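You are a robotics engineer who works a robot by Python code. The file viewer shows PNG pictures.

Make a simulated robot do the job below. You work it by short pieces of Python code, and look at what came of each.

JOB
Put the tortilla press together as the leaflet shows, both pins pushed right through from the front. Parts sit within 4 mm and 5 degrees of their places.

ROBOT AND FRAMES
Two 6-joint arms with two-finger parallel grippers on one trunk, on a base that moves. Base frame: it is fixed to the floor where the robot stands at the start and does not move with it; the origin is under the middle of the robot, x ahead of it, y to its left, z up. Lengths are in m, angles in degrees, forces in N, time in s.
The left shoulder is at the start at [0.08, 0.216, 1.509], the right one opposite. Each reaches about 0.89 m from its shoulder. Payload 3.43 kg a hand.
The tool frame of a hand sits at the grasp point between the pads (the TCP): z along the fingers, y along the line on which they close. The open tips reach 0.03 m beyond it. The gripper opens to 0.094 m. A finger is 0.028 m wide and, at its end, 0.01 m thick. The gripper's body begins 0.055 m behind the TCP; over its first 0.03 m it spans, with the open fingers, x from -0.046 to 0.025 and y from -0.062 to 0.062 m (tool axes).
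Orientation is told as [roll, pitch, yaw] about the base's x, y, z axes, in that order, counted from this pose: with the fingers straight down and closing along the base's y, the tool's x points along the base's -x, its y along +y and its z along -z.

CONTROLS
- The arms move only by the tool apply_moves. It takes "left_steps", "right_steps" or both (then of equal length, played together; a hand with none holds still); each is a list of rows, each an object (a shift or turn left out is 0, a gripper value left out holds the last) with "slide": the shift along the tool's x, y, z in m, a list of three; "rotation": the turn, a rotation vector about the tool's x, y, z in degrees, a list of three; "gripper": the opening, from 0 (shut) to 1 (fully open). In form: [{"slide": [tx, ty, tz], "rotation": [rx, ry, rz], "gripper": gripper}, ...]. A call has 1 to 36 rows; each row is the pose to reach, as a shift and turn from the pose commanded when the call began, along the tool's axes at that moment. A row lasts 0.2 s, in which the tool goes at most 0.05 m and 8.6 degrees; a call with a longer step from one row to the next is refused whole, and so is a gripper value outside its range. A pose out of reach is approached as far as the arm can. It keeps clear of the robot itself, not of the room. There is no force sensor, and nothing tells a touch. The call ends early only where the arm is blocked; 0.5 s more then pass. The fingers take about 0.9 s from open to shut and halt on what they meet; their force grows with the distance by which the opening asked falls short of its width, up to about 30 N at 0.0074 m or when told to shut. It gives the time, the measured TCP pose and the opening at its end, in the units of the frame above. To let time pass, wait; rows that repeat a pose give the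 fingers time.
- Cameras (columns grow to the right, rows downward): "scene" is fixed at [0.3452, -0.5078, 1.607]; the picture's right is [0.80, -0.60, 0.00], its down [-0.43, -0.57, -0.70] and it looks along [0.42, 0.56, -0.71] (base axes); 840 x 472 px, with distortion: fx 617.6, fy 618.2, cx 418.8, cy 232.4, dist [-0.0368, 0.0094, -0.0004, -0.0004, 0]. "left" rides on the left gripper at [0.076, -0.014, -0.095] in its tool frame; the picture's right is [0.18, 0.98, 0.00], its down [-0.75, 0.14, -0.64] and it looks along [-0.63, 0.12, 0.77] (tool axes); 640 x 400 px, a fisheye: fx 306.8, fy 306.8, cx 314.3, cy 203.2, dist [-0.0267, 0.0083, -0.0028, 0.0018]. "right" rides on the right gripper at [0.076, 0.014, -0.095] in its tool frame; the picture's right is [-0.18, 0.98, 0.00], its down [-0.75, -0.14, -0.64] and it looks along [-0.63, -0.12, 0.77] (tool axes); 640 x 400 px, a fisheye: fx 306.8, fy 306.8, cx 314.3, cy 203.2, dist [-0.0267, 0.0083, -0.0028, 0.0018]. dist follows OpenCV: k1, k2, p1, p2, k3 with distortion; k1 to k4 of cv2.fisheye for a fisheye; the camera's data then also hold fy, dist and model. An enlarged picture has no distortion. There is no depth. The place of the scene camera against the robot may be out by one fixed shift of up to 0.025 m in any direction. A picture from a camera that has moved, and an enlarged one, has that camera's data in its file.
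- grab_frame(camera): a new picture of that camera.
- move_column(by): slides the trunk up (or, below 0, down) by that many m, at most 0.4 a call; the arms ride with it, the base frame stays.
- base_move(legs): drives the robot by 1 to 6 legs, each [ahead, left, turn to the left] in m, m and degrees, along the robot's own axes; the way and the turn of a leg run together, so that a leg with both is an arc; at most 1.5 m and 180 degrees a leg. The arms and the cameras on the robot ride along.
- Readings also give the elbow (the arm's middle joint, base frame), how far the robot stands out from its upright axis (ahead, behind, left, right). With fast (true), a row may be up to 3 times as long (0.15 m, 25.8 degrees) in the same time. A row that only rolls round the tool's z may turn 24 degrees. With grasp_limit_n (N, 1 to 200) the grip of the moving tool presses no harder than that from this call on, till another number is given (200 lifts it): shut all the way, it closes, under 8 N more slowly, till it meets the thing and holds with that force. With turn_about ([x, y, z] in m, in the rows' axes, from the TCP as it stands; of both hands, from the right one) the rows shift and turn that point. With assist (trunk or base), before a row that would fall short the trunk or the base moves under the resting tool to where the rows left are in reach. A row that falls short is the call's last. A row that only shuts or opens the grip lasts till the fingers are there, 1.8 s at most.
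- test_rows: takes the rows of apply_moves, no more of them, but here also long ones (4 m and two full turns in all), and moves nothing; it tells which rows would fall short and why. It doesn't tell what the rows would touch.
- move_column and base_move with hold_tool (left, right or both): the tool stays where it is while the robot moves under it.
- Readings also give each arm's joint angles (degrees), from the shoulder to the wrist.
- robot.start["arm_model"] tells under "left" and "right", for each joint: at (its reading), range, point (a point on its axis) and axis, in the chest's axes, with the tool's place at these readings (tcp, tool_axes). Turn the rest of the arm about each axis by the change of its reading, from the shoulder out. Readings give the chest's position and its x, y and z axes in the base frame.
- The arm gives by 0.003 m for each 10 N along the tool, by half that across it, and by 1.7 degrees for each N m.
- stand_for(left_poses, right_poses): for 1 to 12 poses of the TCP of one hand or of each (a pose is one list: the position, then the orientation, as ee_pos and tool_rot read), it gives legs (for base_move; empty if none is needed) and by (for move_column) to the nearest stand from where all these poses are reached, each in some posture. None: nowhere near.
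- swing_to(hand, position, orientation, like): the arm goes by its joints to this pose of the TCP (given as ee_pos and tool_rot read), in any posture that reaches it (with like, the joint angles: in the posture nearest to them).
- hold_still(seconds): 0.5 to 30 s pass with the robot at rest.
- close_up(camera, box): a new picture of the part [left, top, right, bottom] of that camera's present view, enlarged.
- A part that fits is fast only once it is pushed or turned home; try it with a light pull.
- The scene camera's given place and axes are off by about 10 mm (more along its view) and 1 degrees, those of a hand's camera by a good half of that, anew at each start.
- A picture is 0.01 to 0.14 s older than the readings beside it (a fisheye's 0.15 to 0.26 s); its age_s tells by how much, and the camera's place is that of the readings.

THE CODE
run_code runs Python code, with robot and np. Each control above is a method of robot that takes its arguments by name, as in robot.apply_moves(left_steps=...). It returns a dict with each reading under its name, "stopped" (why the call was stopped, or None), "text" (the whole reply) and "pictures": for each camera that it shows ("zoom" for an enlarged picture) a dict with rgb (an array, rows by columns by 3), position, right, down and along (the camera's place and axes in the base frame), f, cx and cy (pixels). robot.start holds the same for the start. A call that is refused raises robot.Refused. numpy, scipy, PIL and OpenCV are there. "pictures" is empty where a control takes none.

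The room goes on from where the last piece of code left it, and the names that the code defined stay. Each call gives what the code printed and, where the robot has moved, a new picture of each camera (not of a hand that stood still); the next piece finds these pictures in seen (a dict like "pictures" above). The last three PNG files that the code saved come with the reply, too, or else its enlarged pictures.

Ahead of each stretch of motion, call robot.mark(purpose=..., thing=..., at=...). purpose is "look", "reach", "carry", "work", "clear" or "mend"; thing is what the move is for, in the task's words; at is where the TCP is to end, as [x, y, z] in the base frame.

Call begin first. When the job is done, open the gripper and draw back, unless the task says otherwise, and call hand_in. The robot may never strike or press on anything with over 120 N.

Request:
begin()

```text
The code runs in /workdir/runs/start0.
time_s: 0.0
left_ee_pos: [0.5581, 0.3107, 1.0848]
left_tool_rot: [0.0, -0.1, 0.1]
left_opening: 0.094
left_joint angles: [11.2, 24.1, 0.0, 90.1, 0.0, -114.2, -11.2]
left_elbow: [0.2568, 0.2491, 1.191]
right_ee_pos: [0.444, -0.1266, 1.0331]
right_tool_rot: [0.0, 0.0, 0.0]
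right_opening: 0.0939
right_joint angles: [-13.7, 4.6, 0.0, 107.9, 0.0, -112.6, 13.7]
right_elbow: [0.1463, -0.1988, 1.1525]
trunk travel left (down, up): [-0.84, 0.0]
robot x, y, heading: [0.0019, 0.0005, -0.0]
stands out: [0.604, 0.332, 0.372, 0.304]
chest position: [-0.0, 0.0001, 1.5087]
chest axes: [[1.0, 0.0, -0.0002], [0.0, 1.0, 0.0], [0.0002, 0.0, 1.0]]
at 0 s; pictures: scene, right, left
```

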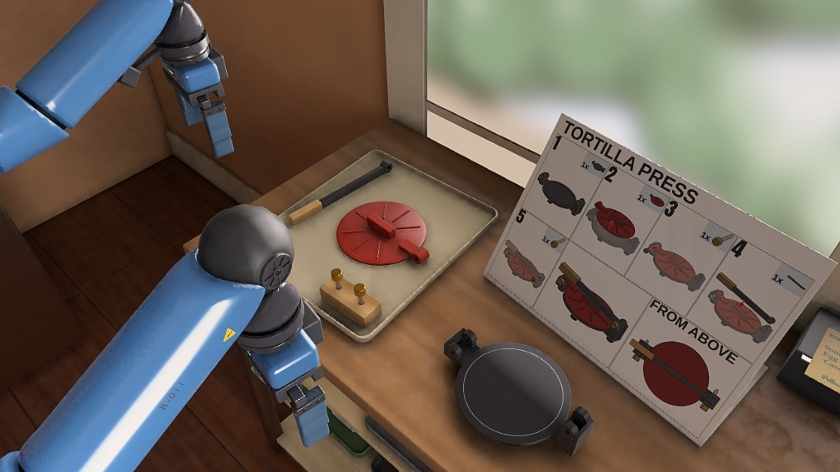

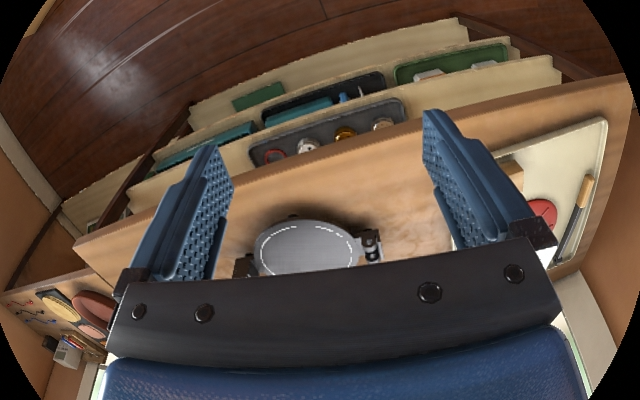

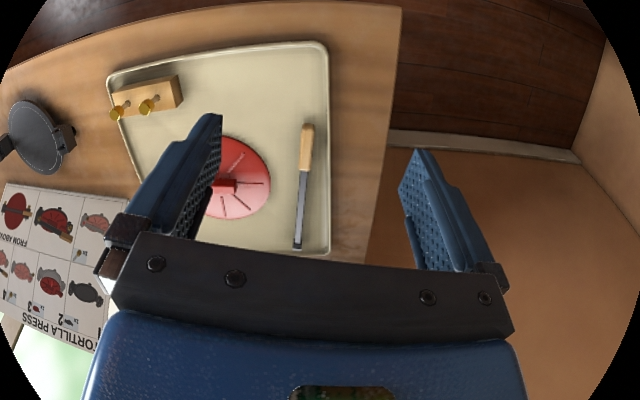

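```python
from PIL import Image
import cv2
print(robot.start.keys())
print(robot.start['arm_model'])
for k,p in robot.start['pictures'].items():
    print(k,{a:(b if a!='rgb' else b.shape) for a,b in p.items()})
def cu(cam,box,name):
    r=robot.close_up(camera=cam,box=box)
    p=r['pictures']['zoom']
    Image.fromarray(p['rgb']).save(name+'.png')
    print(name,p['rgb'].shape,{a:b for a,b in p.items() if a!='rgb'})
    return p
z1=cu('scene',[520,140,680,260],'z1')
z2=cu('scene',[630,200,820,350],'z2')
z3=cu('scene',[490,220,650,350],'z3')
```

```text
dict_keys(['stopped', 'text', 'time_s', 'left_ee_pos', 'left_tool_rot', 'left_opening', 'left_joint angles', 'left_elbow', 'right_ee_pos', 'right_tool_rot', 'right_opening', 'right_joint angles', 'right_elbow', 'trunk travel left (down, up)', 'robot x, y, heading', 'stands out', 'chest position', 'chest axes', 'pictures', 'arm_model'])
{'left': {'at': [11.21, 24.13, 0.0, 90.11, 0.0, -114.24, -11.21], 'range': [[-107.0, 107.0], [-66.0, 124.0], [0.0, 0.0], [2.0, 147.0], [-164.0, 164.0], [-115.0, 115.0], [-172.0, 172.0]], 'point': [[0.0796, 0.2156, 0.1021], [0.0797, 0.2156, 0.0002], [0.1233, 0.2242, -0.099], [0.2582, 0.251, -0.3154], [0.364, 0.2719, -0.3074], [0.5571, 0.3102, -0.2187], [0.5571, 0.3102, -0.2887]], 'axis': [[-0.0002, 0.0, 1.0], [0.1944, -0.9809, 0.0], [0.0, 0.0, 0.0], [0.1944, -0.9809, 0.0], [-0.8944, -0.1773, -0.4107], [0.1944, -0.9809, 0.0], [-0.0003, -0.0001, 1.0]], 'slides': [False, False, False, False, False, False, False], 'tcp': [0.5572, 0.3102, -0.4237], 'tool_axes': [[-1.0, 0.0, -0.0003], [0.0, 1.0, 0.0001], [0.0003, 0.0001, -1.0]]}, 'right': {'at': [-13.72, 4.62, 0.0, 107.94, 0.0, -112.56, 13.72], 'range': [[-107.0, 107.0], [-66.0, 124.0], [0.0, 0.0], [2.0, 147.0], [-164.0, 164.0], [-115.0, 115.0],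 [-172.0, 172.0]], 'point': [[0.0796, -0.2157, 0.1021], [0.0797, -0.2157, 0.0002], [0.0882, -0.2136, -0.1082], [0.1439, -0.2, -0.3581], [0.2489, -0.1744, -0.3532], [0.4426, -0.1271, -0.2703], [0.4426, -0.1271, -0.3403]], 'axis': [[0.0002, 0.0, -1.0], [0.2372, -0.9715, 0.0], [0.0, 0.0, 0.0], [0.2372, -0.9715, 0.0], [0.897, 0.2191, 0.3838], [0.2372, -0.9715, 0.0001], [0.0002, 0.0, -1.0]], 'slides': [False, False, False, False, False, False, False], 'tcp': [0.4426, -0.1271, -0.4753], 'tool_axes': [[-1.0, 0.0, -0.0002], [0.0, 1.0, 0.0], [0.0002, 0.0, -1.0]]}}
scene {'position': array([ 0.3452, -0.5078,  1.607 ]), 'right': array([ 0.7996, -0.6005,  0.    ]), 'down': array([-0.4268, -0.5683, -0.7035]), 'along': array([ 0.4224,  0.5625, -0.7107]), 'f': 617.6, 'cx': 418.8, 'cy': 232.4, 'fy': 618.2, 'dist': array([-0.0368,  0.0094, -0.0004, -0.0004,  0.    ]), 'model': 'radial', 'age_s': 0.08, 'rgb': (472, 840, 3)}
right {'position': array([ 0.3661, -0.1137,  1.1276]), 'right': array([ 1.837e-01,  9.830e-01, -7.000e-04]), 'down': array([ 0.7537, -0.1404,  0.642 ]), 'along': array([ 0.631 , -0.1184, -0.7667]), 'f': 306.8, 'cx': 314.3, 'cy': 203.2, 'fy': 306.8, 'dist': array([-0.0267,  0.0083, -0.0028,  0.0018]), 'model': 'fisheye', 'age_s': 0.205, 'rgb': (400, 640, 3)}
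left {'position': array([0.4808, 0.2953, 1.1785]), 'right': array([-0.1833,  0.9831,  0.0022]), 'down': array([0.7546, 0.1392, 0.6413]), 'along': array([ 0.6301,  0.1192, -0.7673]), 'f': 306.8, 'cx': 314.3, 'cy': 203.2, 'fy': 306.8, 'dist': array([-0.0267,  0.0083, -0.0028,  0.0018]), 'model': 'fisheye', 'age_s': 0.221, 'rgb': (400, 640, 3)}
z1 (475, 840, 3) {'position': array([ 0.3452, -0.5078,  1.607 ]), 'right': array([ 0.7996, -0.6005,  0.    ]), 'down': array([-0.4268, -0.5683, -0.7035]), 'along': array([ 0.4224,  0.5625, -0.7107]), 'f': 2426.1, 'cx': -295.9, 'cy': 365.2, 'age_s': 0.08}
z2 (475, 840, 3) {'position': array([ 0.3452, -0.5078,  1.607 ]), 'right': array([ 0.7996, -0.6005,  0.    ]), 'down': array([-0.4268, -0.5683, -0.7035]), 'along': array([ 0.4224,  0.5625, -0.7107]), 'f': 1924.4, 'cx': -524.0, 'cy': 101.9, 'age_s': 0.08}
z3 (475, 840, 3) {'position': array([ 0.3452, -0.5078,  1.607 ]), 'right': array([ 0.7996, -0.6005,  0.    ]), 'down': array([-0.4268, -0.5683, -0.7035]), 'along': array([ 0.4224,  0.5625, -0.7107]), 'f': 2241.6, 'cx': -132.0, 'cy': 45.1, 'age_s': 0.08}
at 0 s; pictures: z1.png, z2.png, z3.png
```

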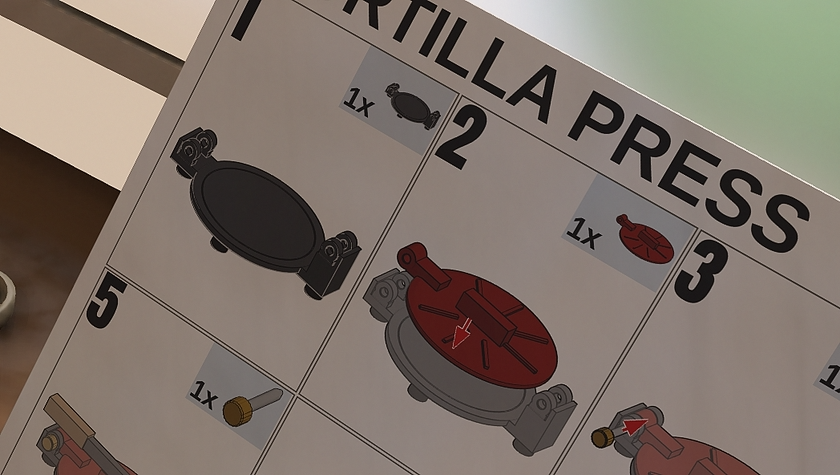

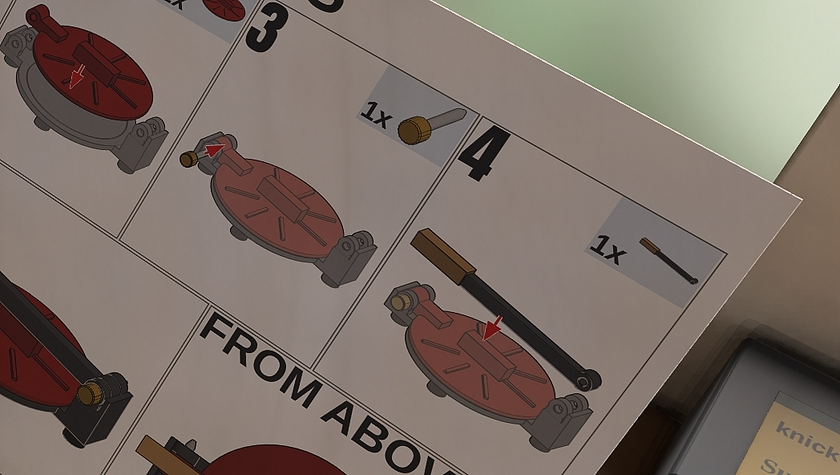

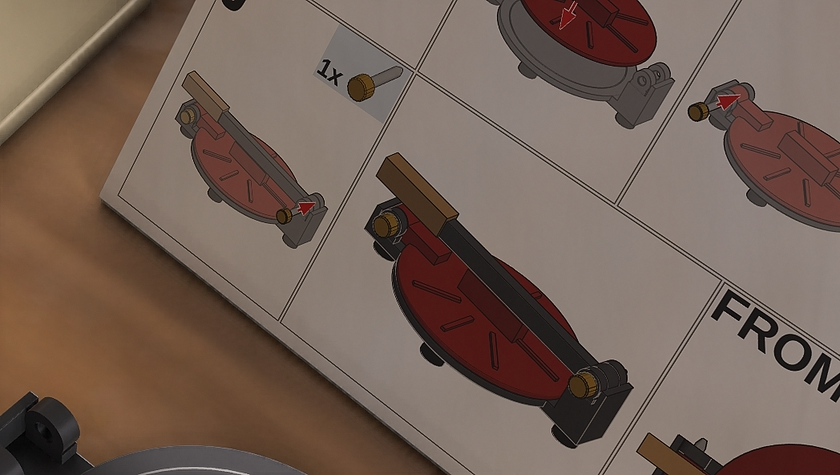

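```python
z4=cu('scene',[610,310,750,430],'z4')
z5=cu('scene',[430,320,610,465],'z5')
z6=cu('scene',[280,145,460,340],'z6')
```

```text
z4 (475, 840, 3) {'position': array([ 0.3452, -0.5078,  1.607 ]), 'right': array([ 0.7996, -0.6005,  0.    ]), 'down': array([-0.4268, -0.5683, -0.7035]), 'along': array([ 0.4224,  0.5625, -0.7107]), 'f': 2393.0, 'cx': -603.1, 'cy': -301.8, 'age_s': 0.08}
z5 (475, 840, 3) {'position': array([ 0.3452, -0.5078,  1.607 ]), 'right': array([ 0.7996, -0.6005,  0.    ]), 'down': array([-0.4268, -0.5683, -0.7035]), 'along': array([ 0.4224,  0.5625, -0.7107]), 'f': 1995.5, 'cx': 90.1, 'cy': -283.2, 'age_s': 0.08}
z6 (475, 840, 3) {'position': array([ 0.3452, -0.5078,  1.607 ]), 'right': array([ 0.7996, -0.6005,  0.    ]), 'down': array([-0.4268, -0.5683, -0.7035]), 'along': array([ 0.4224,  0.5625, -0.7107]), 'f': 1500.5, 'cx': 538.8, 'cy': 212.4, 'age_s': 0.08}
at 0 s; pictures: z4.png, z5.png, z6.png
```

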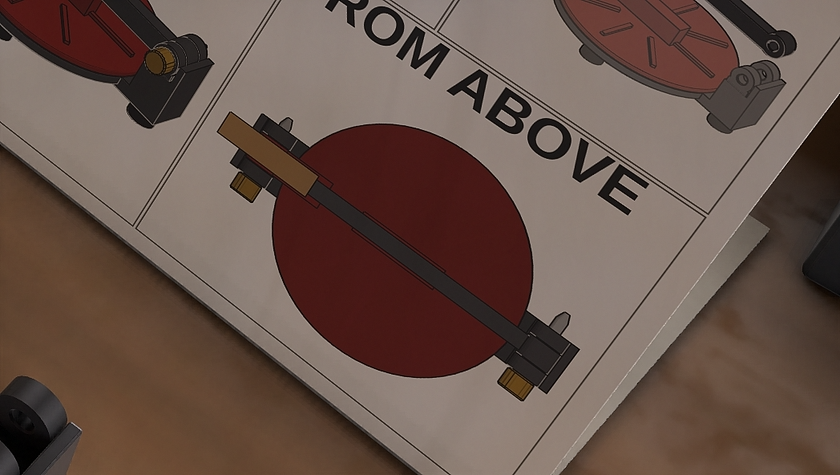

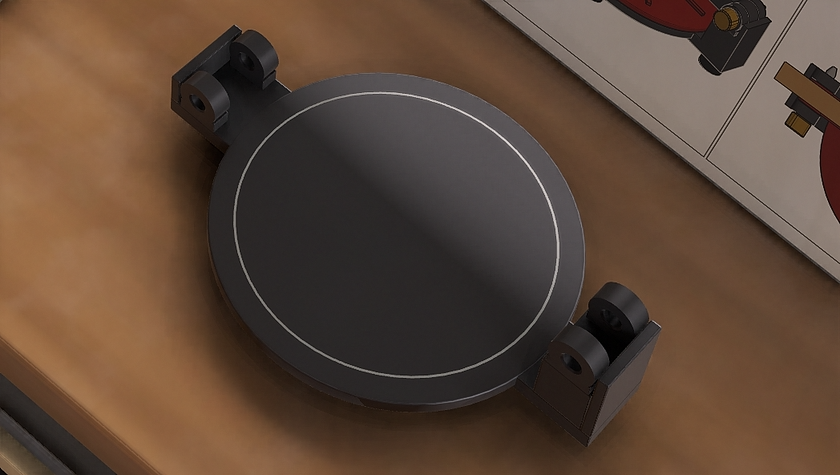

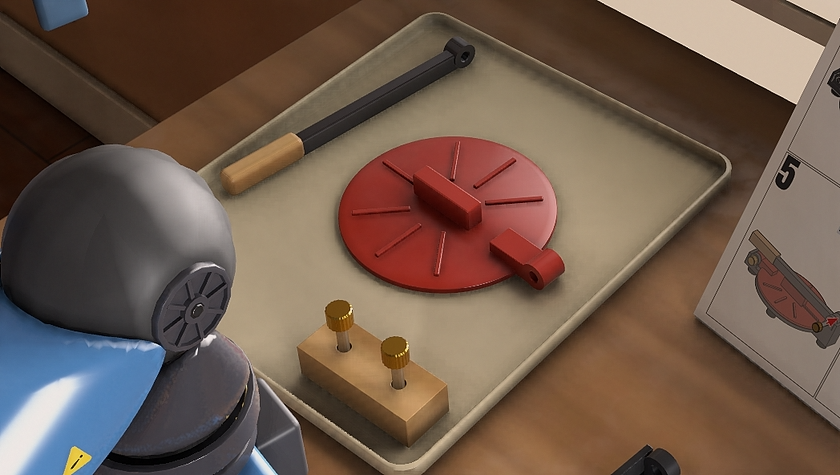

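```python
z7=cu('scene',[430,320,500,380],'z7')
z8=cu('scene',[545,395,605,465],'z8')
z9=cu('scene',[310,260,390,335],'z9')
```

```text
z7 (475, 840, 3) {'position': array([ 0.3452, -0.5078,  1.607 ]), 'right': array([ 0.7996, -0.6005,  0.    ]), 'down': array([-0.4268, -0.5683, -0.7035]), 'along': array([ 0.4224,  0.5625, -0.7107]), 'f': 4858.9, 'cx': 55.4, 'cy': -689.5, 'age_s': 0.08}
z8 (475, 840, 3) {'position': array([ 0.3452, -0.5078,  1.607 ]), 'right': array([ 0.7996, -0.6005,  0.    ]), 'down': array([-0.4268, -0.5683, -0.7035]), 'along': array([ 0.4224,  0.5625, -0.7107]), 'f': 4107.8, 'cx': -626.7, 'cy': -1085.2, 'age_s': 0.08}
z9 (475, 840, 3) {'position': array([ 0.3452, -0.5078,  1.607 ]), 'right': array([ 0.7996, -0.6005,  0.    ]), 'down': array([-0.4268, -0.5683, -0.7035]), 'along': array([ 0.4224,  0.5625, -0.7107]), 'f': 3897.9, 'cx': 854.9, 'cy': -174.1, 'age_s': 0.08}
at 0 s; pictures: z7.png, z8.png, z9.png
```

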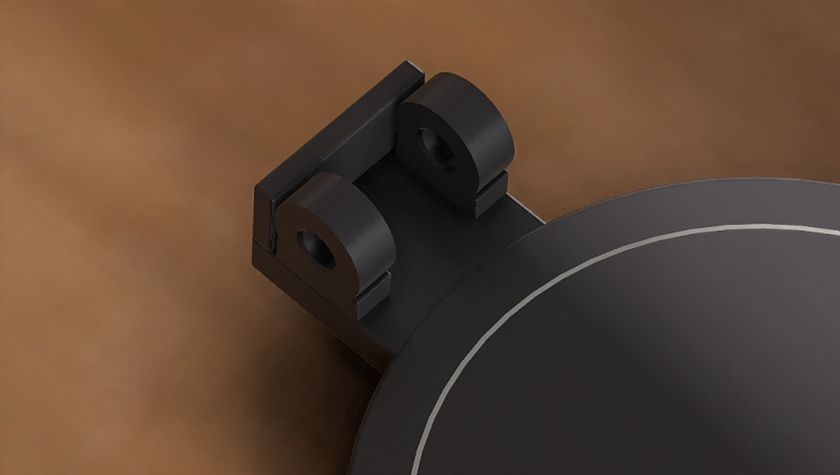

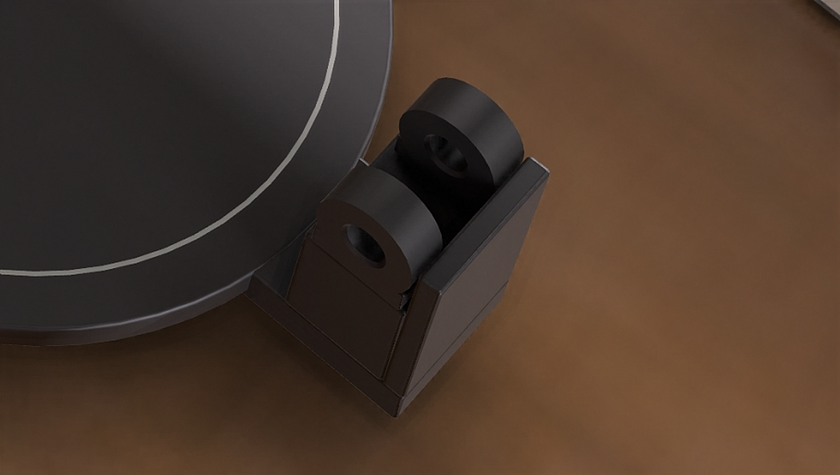

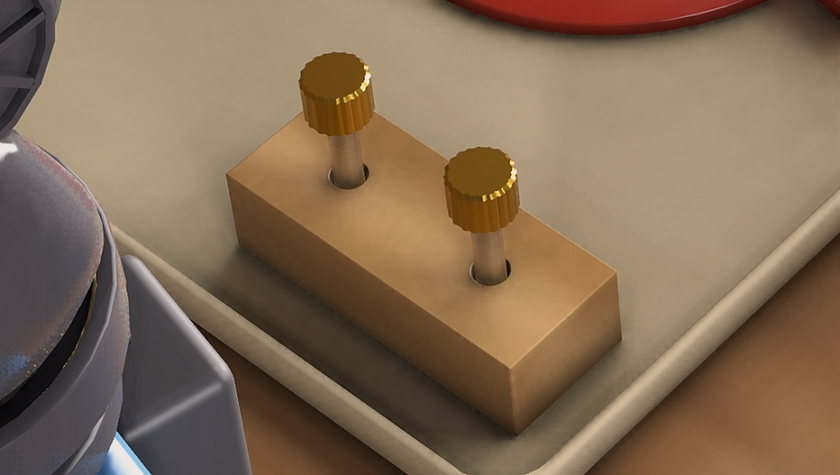

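```python
z10=cu('left',[100,60,200,130],'z10')
z11=cu('left',[190,110,340,260],'z11')
z12=cu('right',[220,200,400,290],'z12')
```

```text
z10 (640, 640, 3) {'position': array([0.4808, 0.2953, 1.1785]), 'right': array([-0.1833,  0.9831,  0.0022]), 'down': array([0.7546, 0.1392, 0.6413]), 'along': array([ 0.6301,  0.1192, -0.7673]), 'f': 1159.9, 'cx': 1105.2, 'cy': 838.0, 'age_s': 0.221}
z11 (640, 640, 3) {'position': array([0.4808, 0.2953, 1.1785]), 'right': array([-0.1833,  0.9831,  0.0022]), 'down': array([0.7546, 0.1392, 0.6413]), 'along': array([ 0.6301,  0.1192, -0.7673]), 'f': 1196.7, 'cx': 535.6, 'cy': 400.8, 'age_s': 0.221}
z12 (640, 640, 3) {'position': array([ 0.3661, -0.1137,  1.1276]), 'right': array([ 1.837e-01,  9.830e-01, -7.000e-04]), 'down': array([ 0.7537, -0.1404,  0.642 ]), 'along': array([ 0.631 , -0.1184, -0.7667]), 'f': 1024.7, 'cx': 336.3, 'cy': 170.6, 'age_s': 0.205}
at 0 s; pictures: z10.png, z11.png, z12.png
```

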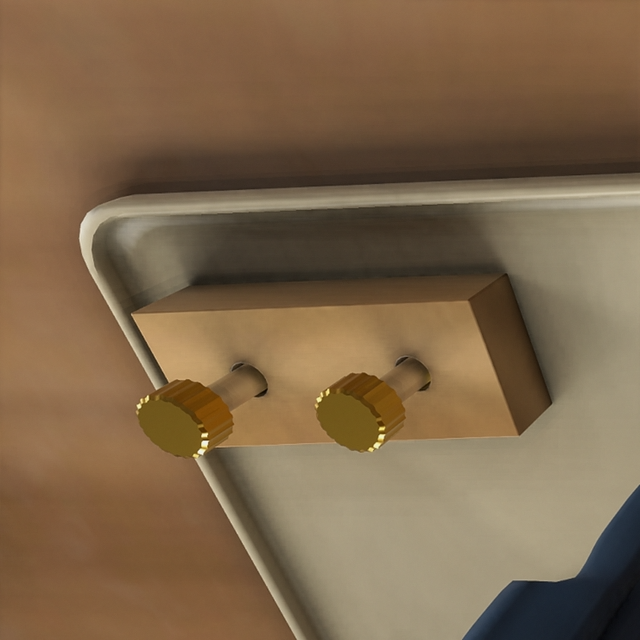

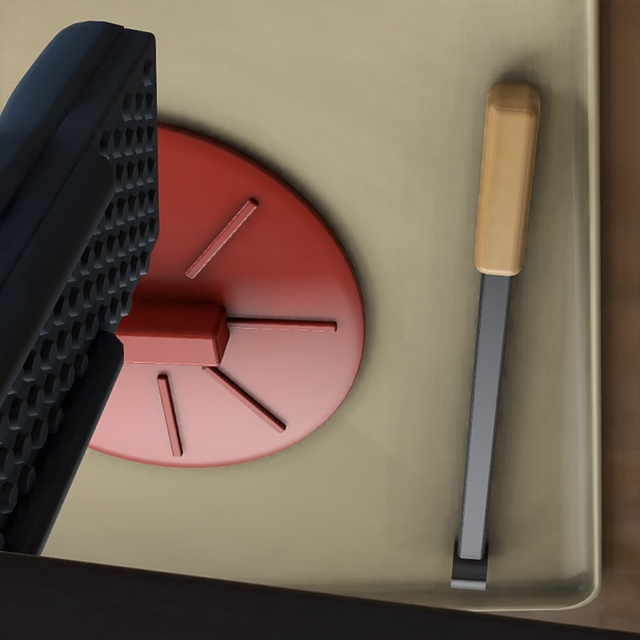

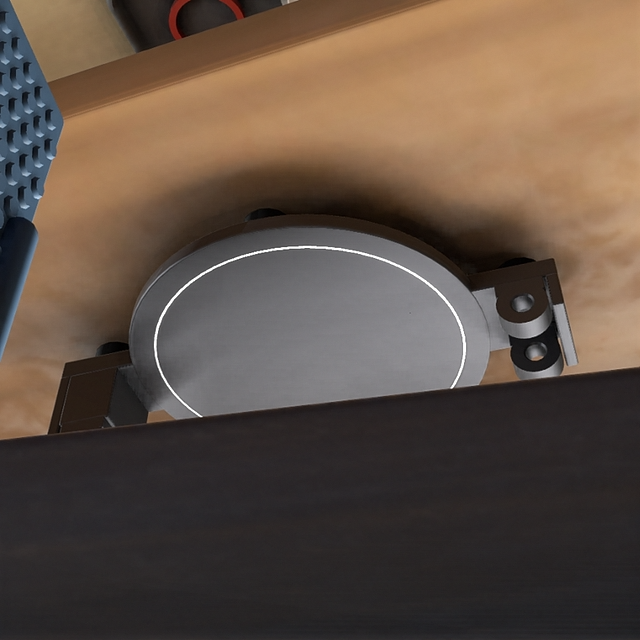

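```python
from scipy.spatial.transform import Rotation as Rot
from scipy.optimize import least_squares
np.set_printoptions(precision=4,suppress=True,linewidth=150)
def camR(p):
    R=np.stack([p['right'],p['down'],p['along']],1)
    u,s,vt=np.linalg.svd(R); return u@vt
def ray_cam(p,uv):
    uv=np.array(uv,float)
    fy=p.get('fy',p['f'])
    m=p.get('model')
    K=np.array([[p['f'],0,p['cx']],[0,fy,p['cy']],[0,0,1]])
    if m=='fisheye':
        x=(uv[0]-p['cx'])/p['f']; y=(uv[1]-p['cy'])/fy
        td=np.hypot(x,y); th=td; k=p['dist']
        for i in range(20):
            th=td/(1+k[0]*th**2+k[1]*th**4+k[2]*th**6+k[3]*th**8)
        d=np.array([x/td*np.sin(th),y/td*np.sin(th),np.cos(th)])
    elif m=='radial':
        q=cv2.undistortPoints(uv.reshape(1,1,2),K,np.array(p['dist']))[0,0]
        d=np.array([q[0],q[1],1])
    else:
        d=np.array([(uv[0]-p['cx'])/p['f'],(uv[1]-p['cy'])/fy,1])
    return d/np.linalg.norm(d)
def ray(p,uv):
    return np.array(p['position']),camR(p)@ray_cam(p,uv)
def proj_cam(p,Xc):
    Xc=np.atleast_2d(Xc); fy=p.get('fy',p['f']); m=p.get('model')
    if m=='fisheye':
        r=np.hypot(Xc[:,0],Xc[:,1]); th=np.arctan2(r,Xc[:,2]); k=p['dist']
        td=th*(1+k[0]*th**2+k[1]*th**4+k[2]*th**6+k[3]*th**8)
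        x=Xc[:,0]/r*td; y=Xc[:,1]/r*td
    else:
        x=Xc[:,0]/Xc[:,2]; y=Xc[:,1]/Xc[:,2]
        if m=='radial':
            k1,k2,p1,p2,k3=p['dist']; r2=x*x+y*y; g=1+k1*r2+k2*r2**2+k3*r2**3
            x,y=x*g+2*p1*x*y+p2*(r2+2*x*x), y*g+p1*(r2+2*y*y)+2*p2*x*y
    return np.stack([p['f']*x+p['cx'],fy*y+p['cy']],1)
def proj(p,X):
    return proj_cam(p,(np.atleast_2d(X)-p['position'])@camR(p))
def tri(*obs):
    A=np.zeros((3,3));b=np.zeros(3);rs=[]
    for p,uv in obs:
        o,d=ray(p,uv);M=np.eye(3)-np.outer(d,d);A+=M;b+=M@o;rs.append((o,M))
    X=np.linalg.solve(A,b)
    return X,np.array([np.linalg.norm(M@(X-o)) for o,M in rs])
def onz(p,uv,z):
    o,d=ray(p,uv);return o+d*(z-o[2])/d[2]
print('pinA',tri((z9,(336,75)),(z10,(350,421))))
print('pinB',tri((z9,(481,172)),(z10,(172,424))))
print('blk',tri((z9,(227,175)),(z10,(469,300))))
print('blk',tri((z9,(511,368)),(z10,(133,313))))
print('blkbot',tri((z9,(238,246)),(z10,(506,273))))
print('holeL front',tri((z7,(315,248)),(z12,(520,303))))
print('holeL back',tri((z7,(436,148)),(z12,(536,352))))
print('lever eye top',tri((z6,(459,42)),(z11,(470,578))))
print('ridge',tri((z6,(413,176)),(z11,(214,337))))
z13=cu('left',[0,85,90,190],'z13')
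z14=cu('scene',[330,190,440,275],'z14')
z15=cu('scene',[280,150,400,235],'z15')
```

```text
pinA (array([0.6386, 0.1047, 0.8443]), array([0.0019, 0.0019]))
pinB (array([0.6497, 0.0542, 0.8447]), array([0.001, 0.001]))
blk (array([0.6127, 0.1249, 0.8031]), array([0.002, 0.002]))
blk (array([0.6361, 0.0246, 0.8048]), array([0.0006, 0.0006]))
blkbot (array([0.6123, 0.1246, 0.7736]), array([0.0022, 0.0022]))
holeL front (array([ 0.7132, -0.1016,  0.8072]), array([0.0089, 0.0089]))
holeL back (array([ 0.7471, -0.0973,  0.808 ]), array([0.0096, 0.0096]))
lever eye top (array([0.8996, 0.3421, 0.798 ]), array([0.0046, 0.0046]))
ridge (array([0.7751, 0.2233, 0.8016]), array([0.0048, 0.0048]))
z13 (640, 640, 3) {'position': array([0.4808, 0.2953, 1.1785]), 'right': array([-0.1833,  0.9831,  0.0022]), 'down': array([0.7546, 0.1392, 0.6413]), 'along': array([ 0.6301,  0.1192, -0.7673]), 'f': 632.7, 'cx': 1218.5, 'cy': 565.9, 'age_s': 0.221}
z14 (475, 840, 3) {'position': array([ 0.3452, -0.5078,  1.607 ]), 'right': array([ 0.7996, -0.6005,  0.    ]), 'down': array([-0.4268, -0.5683, -0.7035]), 'along': array([ 0.4224,  0.5625, -0.7107]), 'f': 3449.5, 'cx': 608.9, 'cy': 236.4, 'age_s': 0.08}
z15 (475, 840, 3) {'position': array([ 0.3452, -0.5078,  1.607 ]), 'right': array([ 0.7996, -0.6005,  0.    ]), 'down': array([-0.4268, -0.5683, -0.7035]), 'along': array([ 0.4224,  0.5625, -0.7107]), 'f': 3446.1, 'cx': 860.3, 'cy': 460.0, 'age_s': 0.08}
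at 0 s; pictures: z13.png, z14.png, z15.png
```

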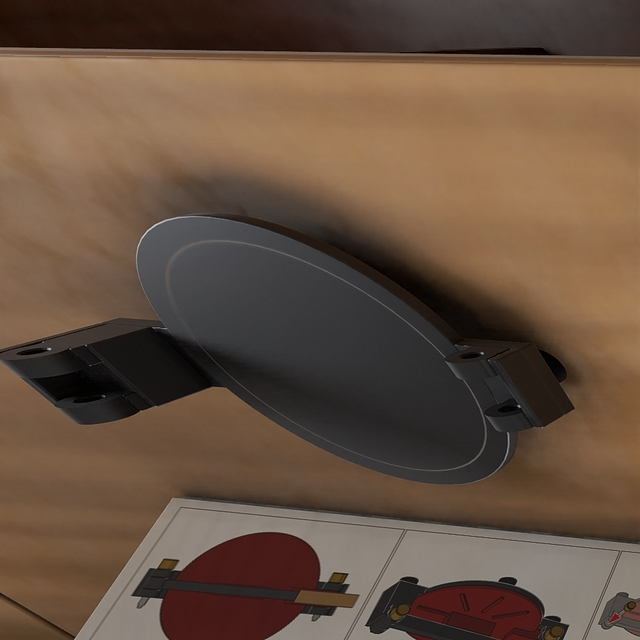

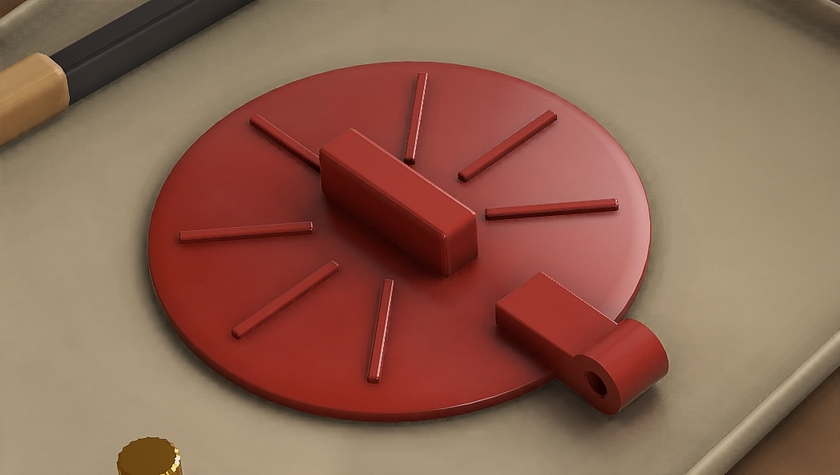

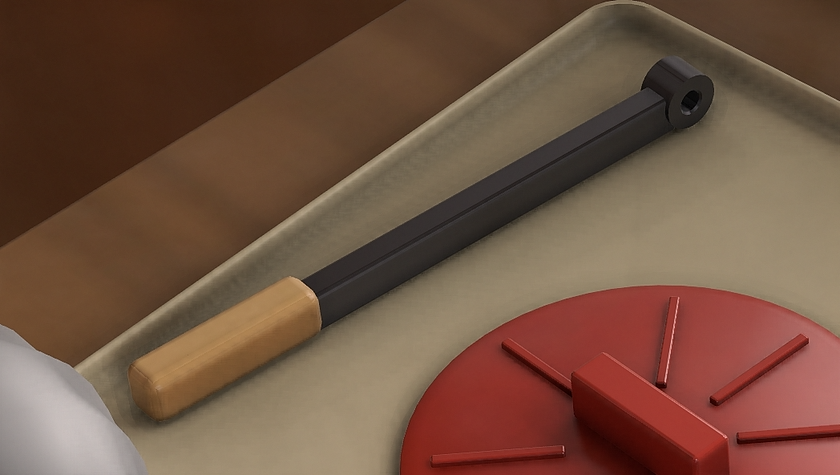

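```python
S0=robot.start['pictures']['scene'];L0=robot.start['pictures']['left'];R0=robot.start['pictures']['right']
zt=0.768
print('edge scene',[onz(S0,uv,zt) for uv in [(185,246),(340,385),(440,468)]])
print('edge left',[onz(L0,uv,zt) for uv in [(402,8),(200,8),(40,55)]])
print('edge right',[onz(R0,uv,zt) for uv in [(75,248),(320,160),(620,80)]])
print('leaflet',[onz(S0,uv,zt) for uv in [(484,275),(701,446)]])
print('plate ridge',[onz(z14,uv,0.803) for uv in [(321,149),(352,128),(476,211),(446,236)]])
print('plate ridge L',[onz(z11,uv,0.803) for uv in [(214,337),(220,304),(125,335),(125,303)]])
print('plate eye',onz(z14,(597,383),0.79))
print('lever',[onz(z15,uv,0.79) for uv in [(137,370),(303,285),(655,93)]],[onz(z11,uv,0.79) for uv in [(514,98),(498,272),(471,558)]])
print('base holes',onz(z7,(315,248),0.807),onz(z7,(436,148),0.807),onz(z8,(364,245),0.835),onz(z8,(446,155),0.835))
AM=robot.start['arm_model']
def fk(h,q,chest):
    m=AM[h];R=np.eye(3);t=np.zeros(3);pts=[]
    for i in range(7):
        a=np.array(m['axis'][i]);p=np.array(m['point'][i])
        pts.append(R@p+t+chest)
        if np.linalg.norm(a)<.5: continue
        Ri=Rot.from_rotvec(a/np.linalg.norm(a)*np.radians(q[i]-m['at'][i])).as_matrix()
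        t=R@(p-Ri@p)+t;R=R@Ri
    T=np.array(m['tool_axes']).T
    return R@np.array(m['tcp'])+t+chest,R@T,np.array(pts)
IDX=[0,1,3,4,5,6]
def ik(h,P,R,chest,q0):
    rg=np.array(AM[h]['range'])[IDX]
    def full(x):
        q=np.zeros(7);q[IDX]=x;return q
    def res(x):
        p,r,_=fk(h,full(x),chest)
        return np.r_[(p-P)*1000,Rot.from_matrix(r@R.T).as_rotvec()*200]
    x0=np.clip(np.array(q0,float)[IDX],rg[:,0]+.01,rg[:,1]-.01)
    s=least_squares(res,x0,bounds=(rg[:,0],rg[:,1]))
    return full(s.x),np.linalg.norm(s.fun)
RH=np.diag([-1.,1,-1])
def ori(r,p,y): return Rot.from_euler('xyz',[r,p,y],degrees=True).as_matrix()@RH
def rpy(R): return Rot.from_matrix(R@RH.T).as_euler('xyz',degrees=True)
print(robot.start['text'])
```

```text
edge scene [array([0.4709, 0.3913, 0.768 ]), array([ 0.5485, -0.035 ,  0.768 ]), array([ 0.5904, -0.2306,  0.768 ])]
edge left [array([0.4742, 0.4103, 0.768 ]), array([0.5171, 0.1505, 0.768 ]), array([ 0.5752, -0.1695,  0.768 ])]
edge right [array([ 0.6946, -0.7568,  0.768 ]), array([ 0.5873, -0.1473,  0.768 ]), array([0.4863, 0.3995, 0.768 ])]
leaflet [array([0.8728, 0.0004, 0.768 ]), array([ 0.909 , -0.4325,  0.768 ])]
plate ridge [array([0.7705, 0.2198, 0.803 ]), array([0.7846, 0.222 , 0.803 ]), array([0.7951, 0.1644, 0.803 ]), array([0.7805, 0.1608, 0.803 ])]
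plate ridge L [array([0.78  , 0.2239, 0.803 ]), array([0.7636, 0.226 , 0.803 ]), array([0.7853, 0.1898, 0.803 ]), array([0.7697, 0.1903, 0.803 ])]
plate eye [0.7882 0.0884 0.79  ]
lever [array([0.6588, 0.3223, 0.79  ]), array([0.7262, 0.3255, 0.79  ]), array([0.8852, 0.3388, 0.79  ])] [array([0.6657, 0.323 , 0.79  ]), array([0.7384, 0.3294, 0.79  ]), array([0.9011, 0.3433, 0.79  ])]
base holes [ 0.707  -0.1101  0.807 ] [ 0.7409 -0.1063  0.807 ] [ 0.7376 -0.3156  0.835 ] [ 0.7654 -0.312   0.835 ]
time_s: 0.0
left_ee_pos: [0.5581, 0.3107, 1.0848]
left_tool_rot: [0.0, -0.1, 0.1]
left_opening: 0.094
left_joint angles: [11.2, 24.1, 0.0, 90.1, 0.0, -114.2, -11.2]
left_elbow: [0.2568, 0.2491, 1.191]
right_ee_pos: [0.444, -0.1266, 1.0331]
right_tool_rot: [0.0, 0.0, 0.0]
right_opening: 0.0939
right_joint angles: [-13.7, 4.6, 0.0, 107.9, 0.0, -112.6, 13.7]
right_elbow: [0.1463, -0.1988, 1.1525]
trunk travel left (down, up): [-0.84, 0.0]
robot x, y, heading: [0.0019, 0.0005, -0.0]
stands out: [0.604, 0.332, 0.372, 0.304]
chest position: [-0.0, 0.0001, 1.5087]
chest axes: [[1.0, 0.0, -0.0002], [0.0, 1.0, 0.0], [0.0002, 0.0, 1.0]]
at 0 s; pictures: none, as the robot has not moved
```

```python
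def Rz(a): return Rot.from_euler('z',a,degrees=True).as_matrix()
def toolR(az,pitch,roll=0):
    # fingers lean forward by pitch (from straight down) toward azimuth az, then roll about tool z
    return Rz(az)@Rot.from_euler('y',-pitch,degrees=True).as_matrix()@RH@Rz(roll)
def ikw(h,P,R,stand,q0=None,all=False):
    x,y,hd,cz=stand
    Pl=Rz(-hd)@(np.array(P)-[x,y,0]);Rl=Rz(-hd)@R
    ch=np.array([0,0,cz])
    if q0 is not None: return ik(h,Pl,Rl,ch,q0)
    out=[]
    for j5,j6 in [(0,-70),(120,60),(-120,60)]:
        for j7 in (-140,0,140):
            q,e=ik(h,Pl,Rl,ch,[0,20,0,80,j5,j6,j7])
            if e<1 and not any(np.abs(q-o).max()<2 for o in out): out.append(q)
    return [o.round(0) for o in out]
stand=(0.17,-0.12,10,1.27)
for name,h,P,R in [
 ('plate a','left',(0.78,0.19,0.82),toolR(100,0)),('plate b','left',(0.78,0.19,0.82),toolR(-80,0)),
 ('place a','left',(0.745,-0.21,0.84),toolR(-83,0)),('place b','left',(0.745,-0.21,0.84),toolR(97,0)),
 ('place a hi','left',(0.745,-0.21,0.94),toolR(-83,0)),
 ('lever','left',(0.78,0.33,0.81),toolR(5,0)),
 ('pin pick R','right',(0.64,0.055,0.86),toolR(10,30)),('pin pick R','right',(0.64,0.055,0.86),toolR(45,30)),
 ('ins1 R','right',(0.68,-0.11,0.82),toolR(7,60,180)),('pre1 R','right',(0.61,-0.12,0.82),toolR(7,60,180)),
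 ('ins2 R','right',(0.71,-0.32,0.85),toolR(7,60,180)),('pre2 R','right',(0.64,-0.33,0.85),toolR(7,60,180)),
 ('pin pick L','left',(0.64,0.055,0.86),toolR(10,30)),
 ('ins1 L','left',(0.68,-0.11,0.82),toolR(7,60,180)),('pre1 L','left',(0.61,-0.12,0.82),toolR(7,60,180)),
 ('ins2 L','left',(0.71,-0.32,0.85),toolR(7,60,180)),('pre2 L','left',(0.64,-0.33,0.85),toolR(7,60,180)),
 ]:
    print(name,ikw(h,P,R,stand))
def pose6(P,R): return list(map(float,P))+list(map(float,rpy(R)))
r=robot.stand_for(left_poses=[pose6((0.78,0.19,0.82),toolR(100,0)),pose6((0.745,-0.21,0.84),toolR(-83,0)),pose6((0.78,0.33,0.81),toolR(5,0))])
print(r['text'])
print('shelf',[onz(R0,uv,z) for uv in [(188,104),(457,18)] for z in (0.1,0.2,0.3)])
Image.fromarray(R0['rgb']).resize((1280,800),Image.LANCZOS).save('r0.png')
```

```text
plate a [array([ -2.,  39.,   0.,  60.,   0., -99.,  92.])]
plate b [array([ -2.,  39.,   0.,  60.,   0., -99., -88.])]
place a [array([-41.,  50.,   0.,  43.,   0., -93., -52.])]
place b [array([-41.,  50.,   0.,  43.,   0., -93., 128.])]
place a hi [array([ -41.,   52.,    0.,   57.,    0., -109.,  -52.])]
lever [array([ 11.,  48.,   0.,  41.,   0., -89., -16.])]
pin pick R [array([-45.,  16.,   0., 100., -21., -93.,  39.]), array([ -45.,   16.,    0.,  100.,  159.,   93., -141.])]
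pin pick R [array([-37.,  12.,   0., 105.,  -1., -87.,   2.])]
ins1 R [array([ -31.,  -11.,    0.,  110.,  -38.,  -51., -135.]), array([-31., -11.,   0., 110., 142.,  51.,  45.])]
pre1 R [array([ -40.,  -20.,    0.,  118.,  -46.,  -56., -125.]), array([-40., -20.,   0., 118., 134.,  56.,  55.])]
ins2 R [array([ 15., -17.,   0., 120.,  15., -45., 163.])]
pre2 R [array([ 21., -28.,   0., 128.,  22., -44., 154.]), array([  21.,  -28.,    0.,  128., -158.,   44.,  -26.])]
pin pick L [array([-22.,   1.,   0., 120., -11., -92.,  19.])]
ins1 L [array([ -49.,    3.,    0.,   96.,  -47.,  -59., -124.]), array([-49.,   3.,   0.,  96., 133.,  59.,  56.])]
pre1 L [array([ -58.,   -4.,    0.,  103.,  -51.,  -66., -118.]), array([-58.,  -4.,   0., 103., 129.,  66.,  62.])]
ins2 L [array([ -64.,   34.,    0.,   55.,  -57.,  -65., -105.]), array([-64.,  34.,   0.,  55., 123.,  65.,  75.])]
pre2 L [array([ -71.,   28.,    0.,   66.,  -57.,  -73., -105.]), array([-71.,  28.,   0.,  66., 123.,  73.,  75.])]
legs: [[0.3, -0.15, 0.0], [0.0, 0.0, -15.0]]
by: -0.2
shelf [array([ 0.6505, -0.6474,  0.1   ]), array([ 0.6228, -0.5954,  0.2   ]), array([ 0.5951, -0.5435,  0.3   ]), array([0.4951, 0.3538, 0.1   ]), array([0.4826, 0.3083, 0.2   ]), array([0.47  , 0.2628, 0.3   ])]
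at 0 s; pictures: scene, r0.png
```

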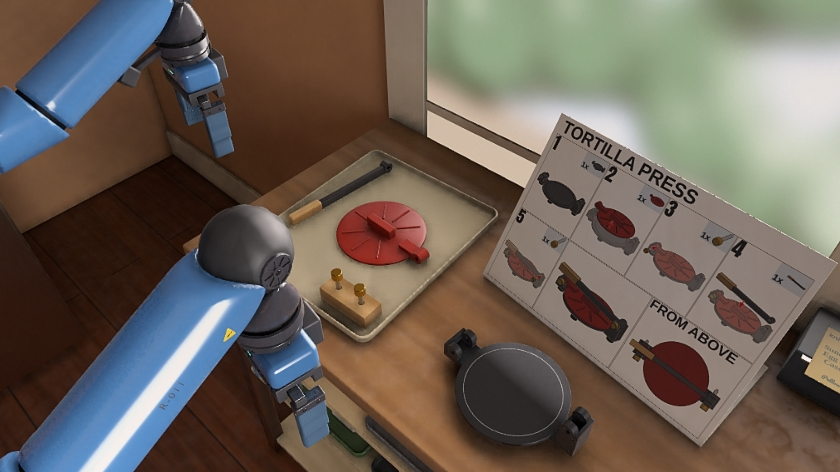

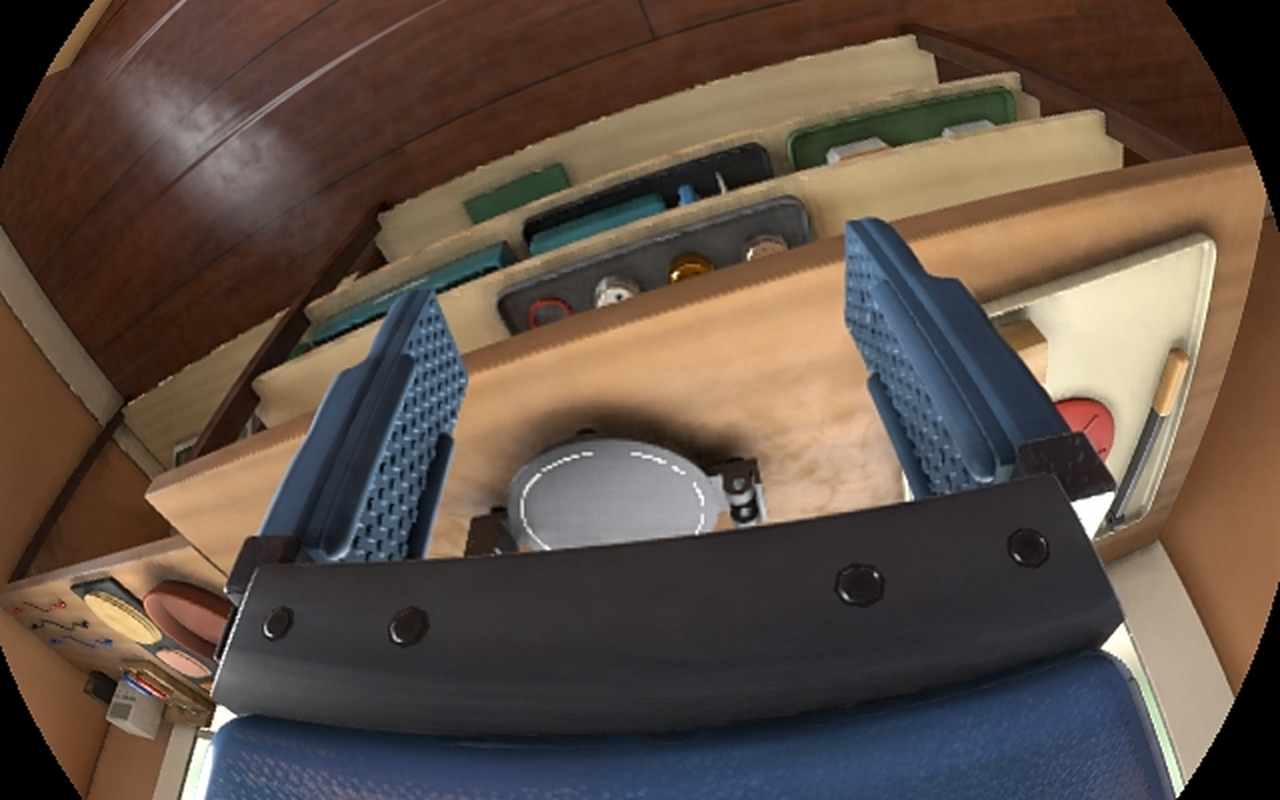

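```python
import pickle
PICS={}   # name -> picture dict (+cam, stop)
STOPS=[]
def note_stop(r):
    d={k:v for k,v in r.items() if k not in('pictures','text','arm_model')}
    STOPS.append(d); return len(STOPS)-1
note_stop(robot.start)
def keep(name,p,cam,stop=None):
    q=dict(p);q['cam']=cam;q['stop']=len(STOPS)-1 if stop is None else stop;PICS[name]=q;return q
for n,c in dict(z1='scene',z2='scene',z3='scene',z4='scene',z5='scene',z6='scene',z7='scene',z8='scene',z9='scene',z10='left',z11='left',z12='right',z13='left',z14='scene',z15='scene').items(): keep(n,globals()[n],c)
keep('S0',S0,'scene');keep('L0',L0,'left');keep('R0',R0,'right')
def cu(cam,box,name,save=True):
    r=robot.close_up(camera=cam,box=[int(round(b)) for b in box])
    p=keep(name,r['pictures']['zoom'],cam)
    if save: Image.fromarray(p['rgb']).save(name+'.png')
    return p
cu('left',[0,180,120,300],'l0_leaf',False)
cu('left',[270,110,340,180],'l0_handle',False)
cu('left',[265,195,335,265],'l0_eye',False)
cu('left',[200,130,280,230],'l0_plate',False)
cu('right',[335,215,400,280],'r0_fork',False)
cu('right',[490,105,620,260],'r0_tray',False)
cu('left',[160,100,240,240],'l0_fa',False);cu('left',[390,135,490,280],'l0_fb',False)
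cu('right',[160,135,245,285],'r0_fa',False);cu('right',[415,100,520,255],'r0_fb',False)
robot.mark(purpose='reach',thing='top plate of the tortilla press',at=[0.78,0.19,0.82])
r=robot.base_move(legs=[[0.156,-0.144,10]])
print(r['text']);note_stop(r)
```

```text
time_s: 2.3
left_ee_pos: [0.6603, 0.2738, 1.0843]
left_tool_rot: [-0.1, -0.1, 10.1]
left_opening: 0.094
left_joint angles: [11.2, 24.1, 0.0, 90.1, 0.0, -114.2, -11.2]
left_elbow: [0.3755, 0.1583, 1.1943]
right_ee_pos: [0.6237, -0.1779, 1.033]
right_tool_rot: [-0.1, -0.1, 10.0]
right_opening: 0.0939
right_joint angles: [-13.7, 4.6, 0.0, 107.9, 0.0, -112.6, 13.7]
right_elbow: [0.3447, -0.3055, 1.1542]
trunk travel left (down, up): [-0.84, 0.0]
robot x, y, heading: [0.1664, -0.1285, 10.1]
stands out: [0.603, 0.4, 0.374, 0.383]
chest position: [0.1641, -0.1287, 1.5078]
chest axes: [[0.9847, 0.1744, 0.001], [-0.1744, 0.9847, -0.0013], [-0.0012, 0.0011, 1.0]]
at 2 s; pictures: scene, right, left, 026_zoom.png, 027_zoom.png, 028_zoom.png
```

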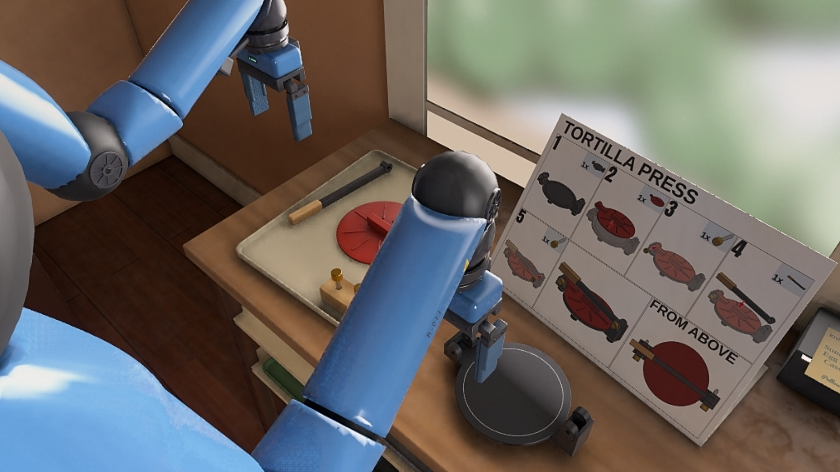

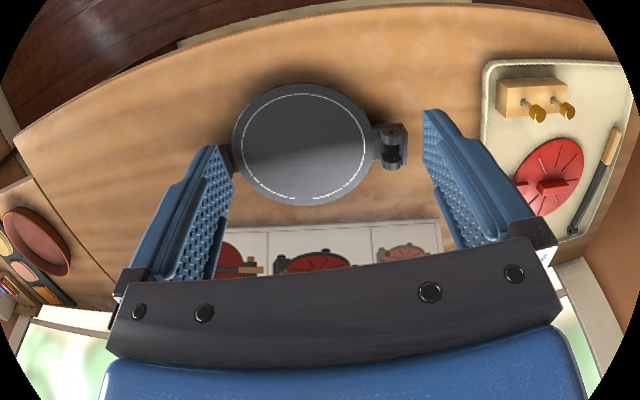

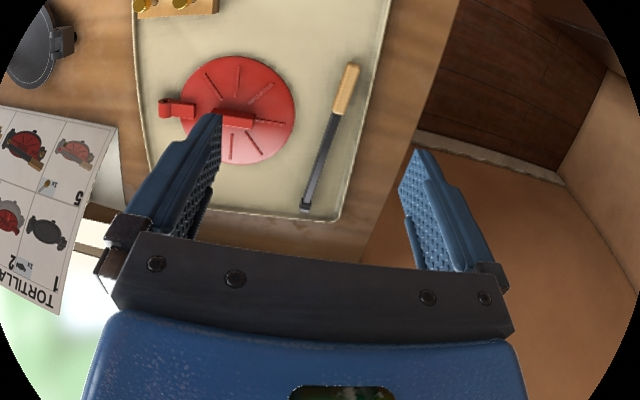

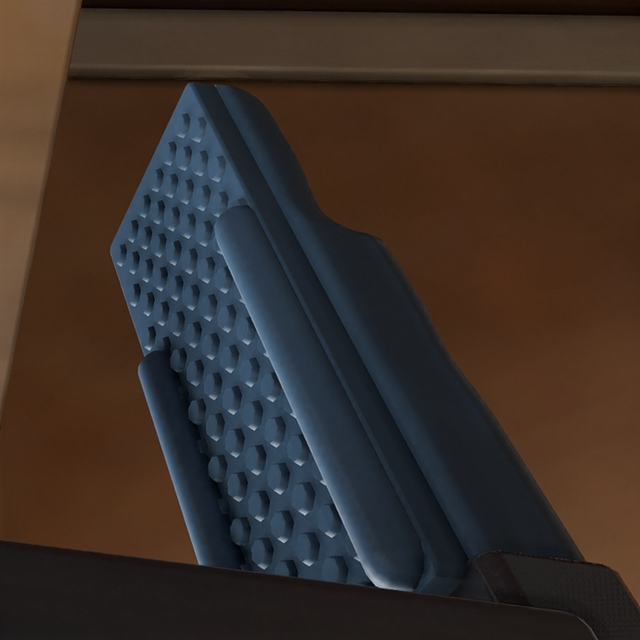

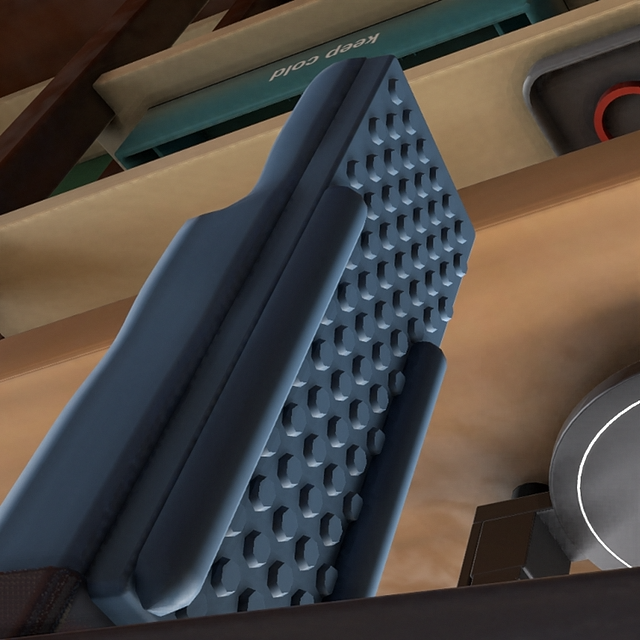

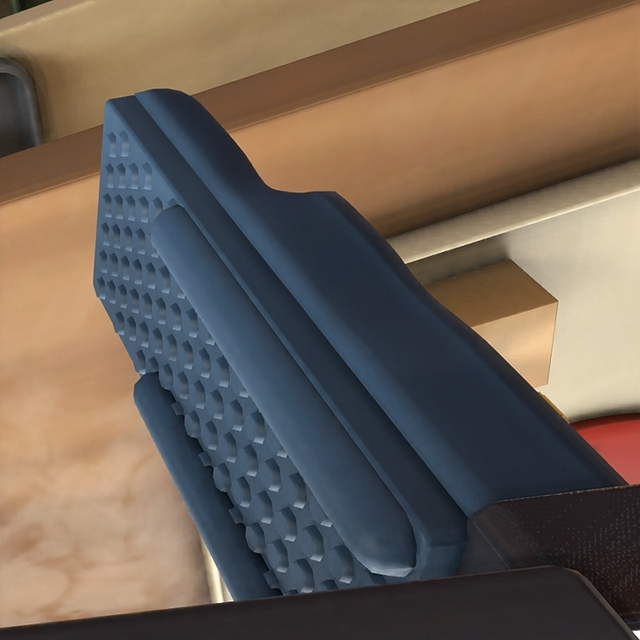

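```python
for c in('left','right','scene'): keep(c+'_1',seen[c],c)
cu('right',[225,70,415,215],'r1_base')
cu('right',[365,115,425,175],'r1_fork')
cu('right',[490,65,585,135],'r1_pins')
cu('right',[505,125,630,245],'r1_plate',False)
cu('right',[220,200,450,290],'r1_leaf',False)
cu('left',[150,45,300,175],'l1_plate',False)
cu('left',[285,55,375,215],'l1_lever',False)
cu('left',[0,100,125,250],'l1_leaf',False)
cu('left',[20,0,100,90],'l1_fork',False)
cu('left',[130,0,230,40],'l1_pins',False)
cu('scene',[175,140,400,345],'s1_tray',False);
```

```text
at 2 s; pictures: r1_base.png, r1_fork.png, r1_pins.png
```

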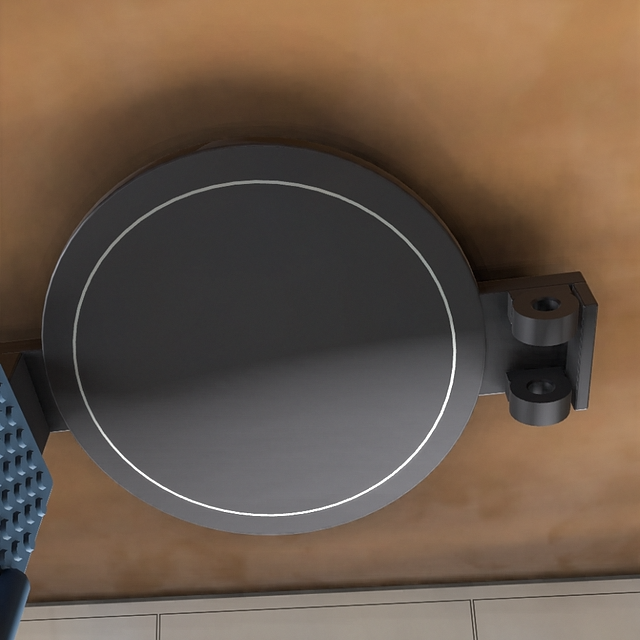

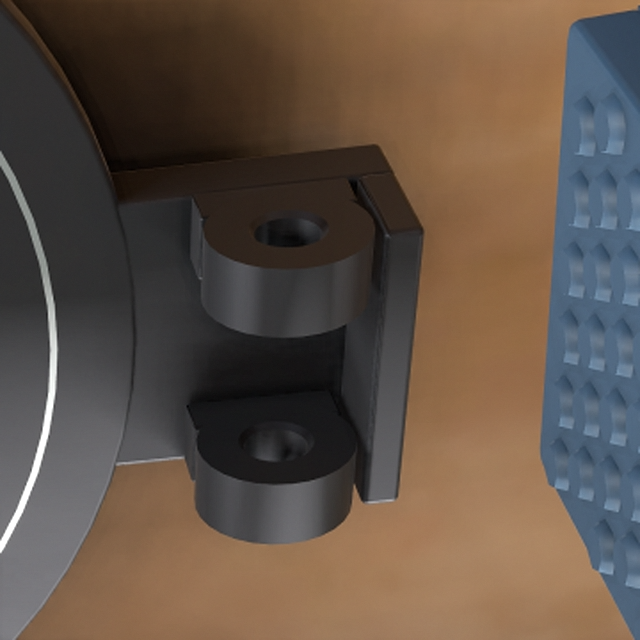

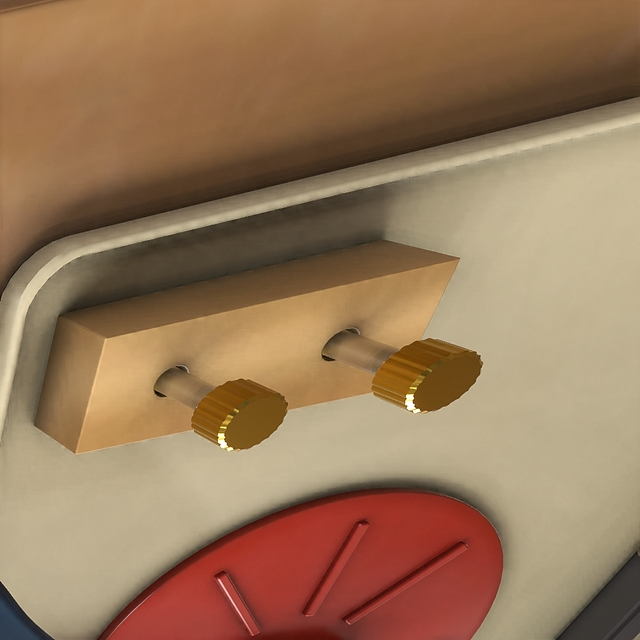

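```python
def show(*names):
    for n in names: Image.fromarray(PICS[n]['rgb']).save(n+'.png')
show('r1_plate','l1_plate','l1_lever')
```

```text
at 2 s; pictures: r1_plate.png, l1_plate.png, l1_lever.png
```

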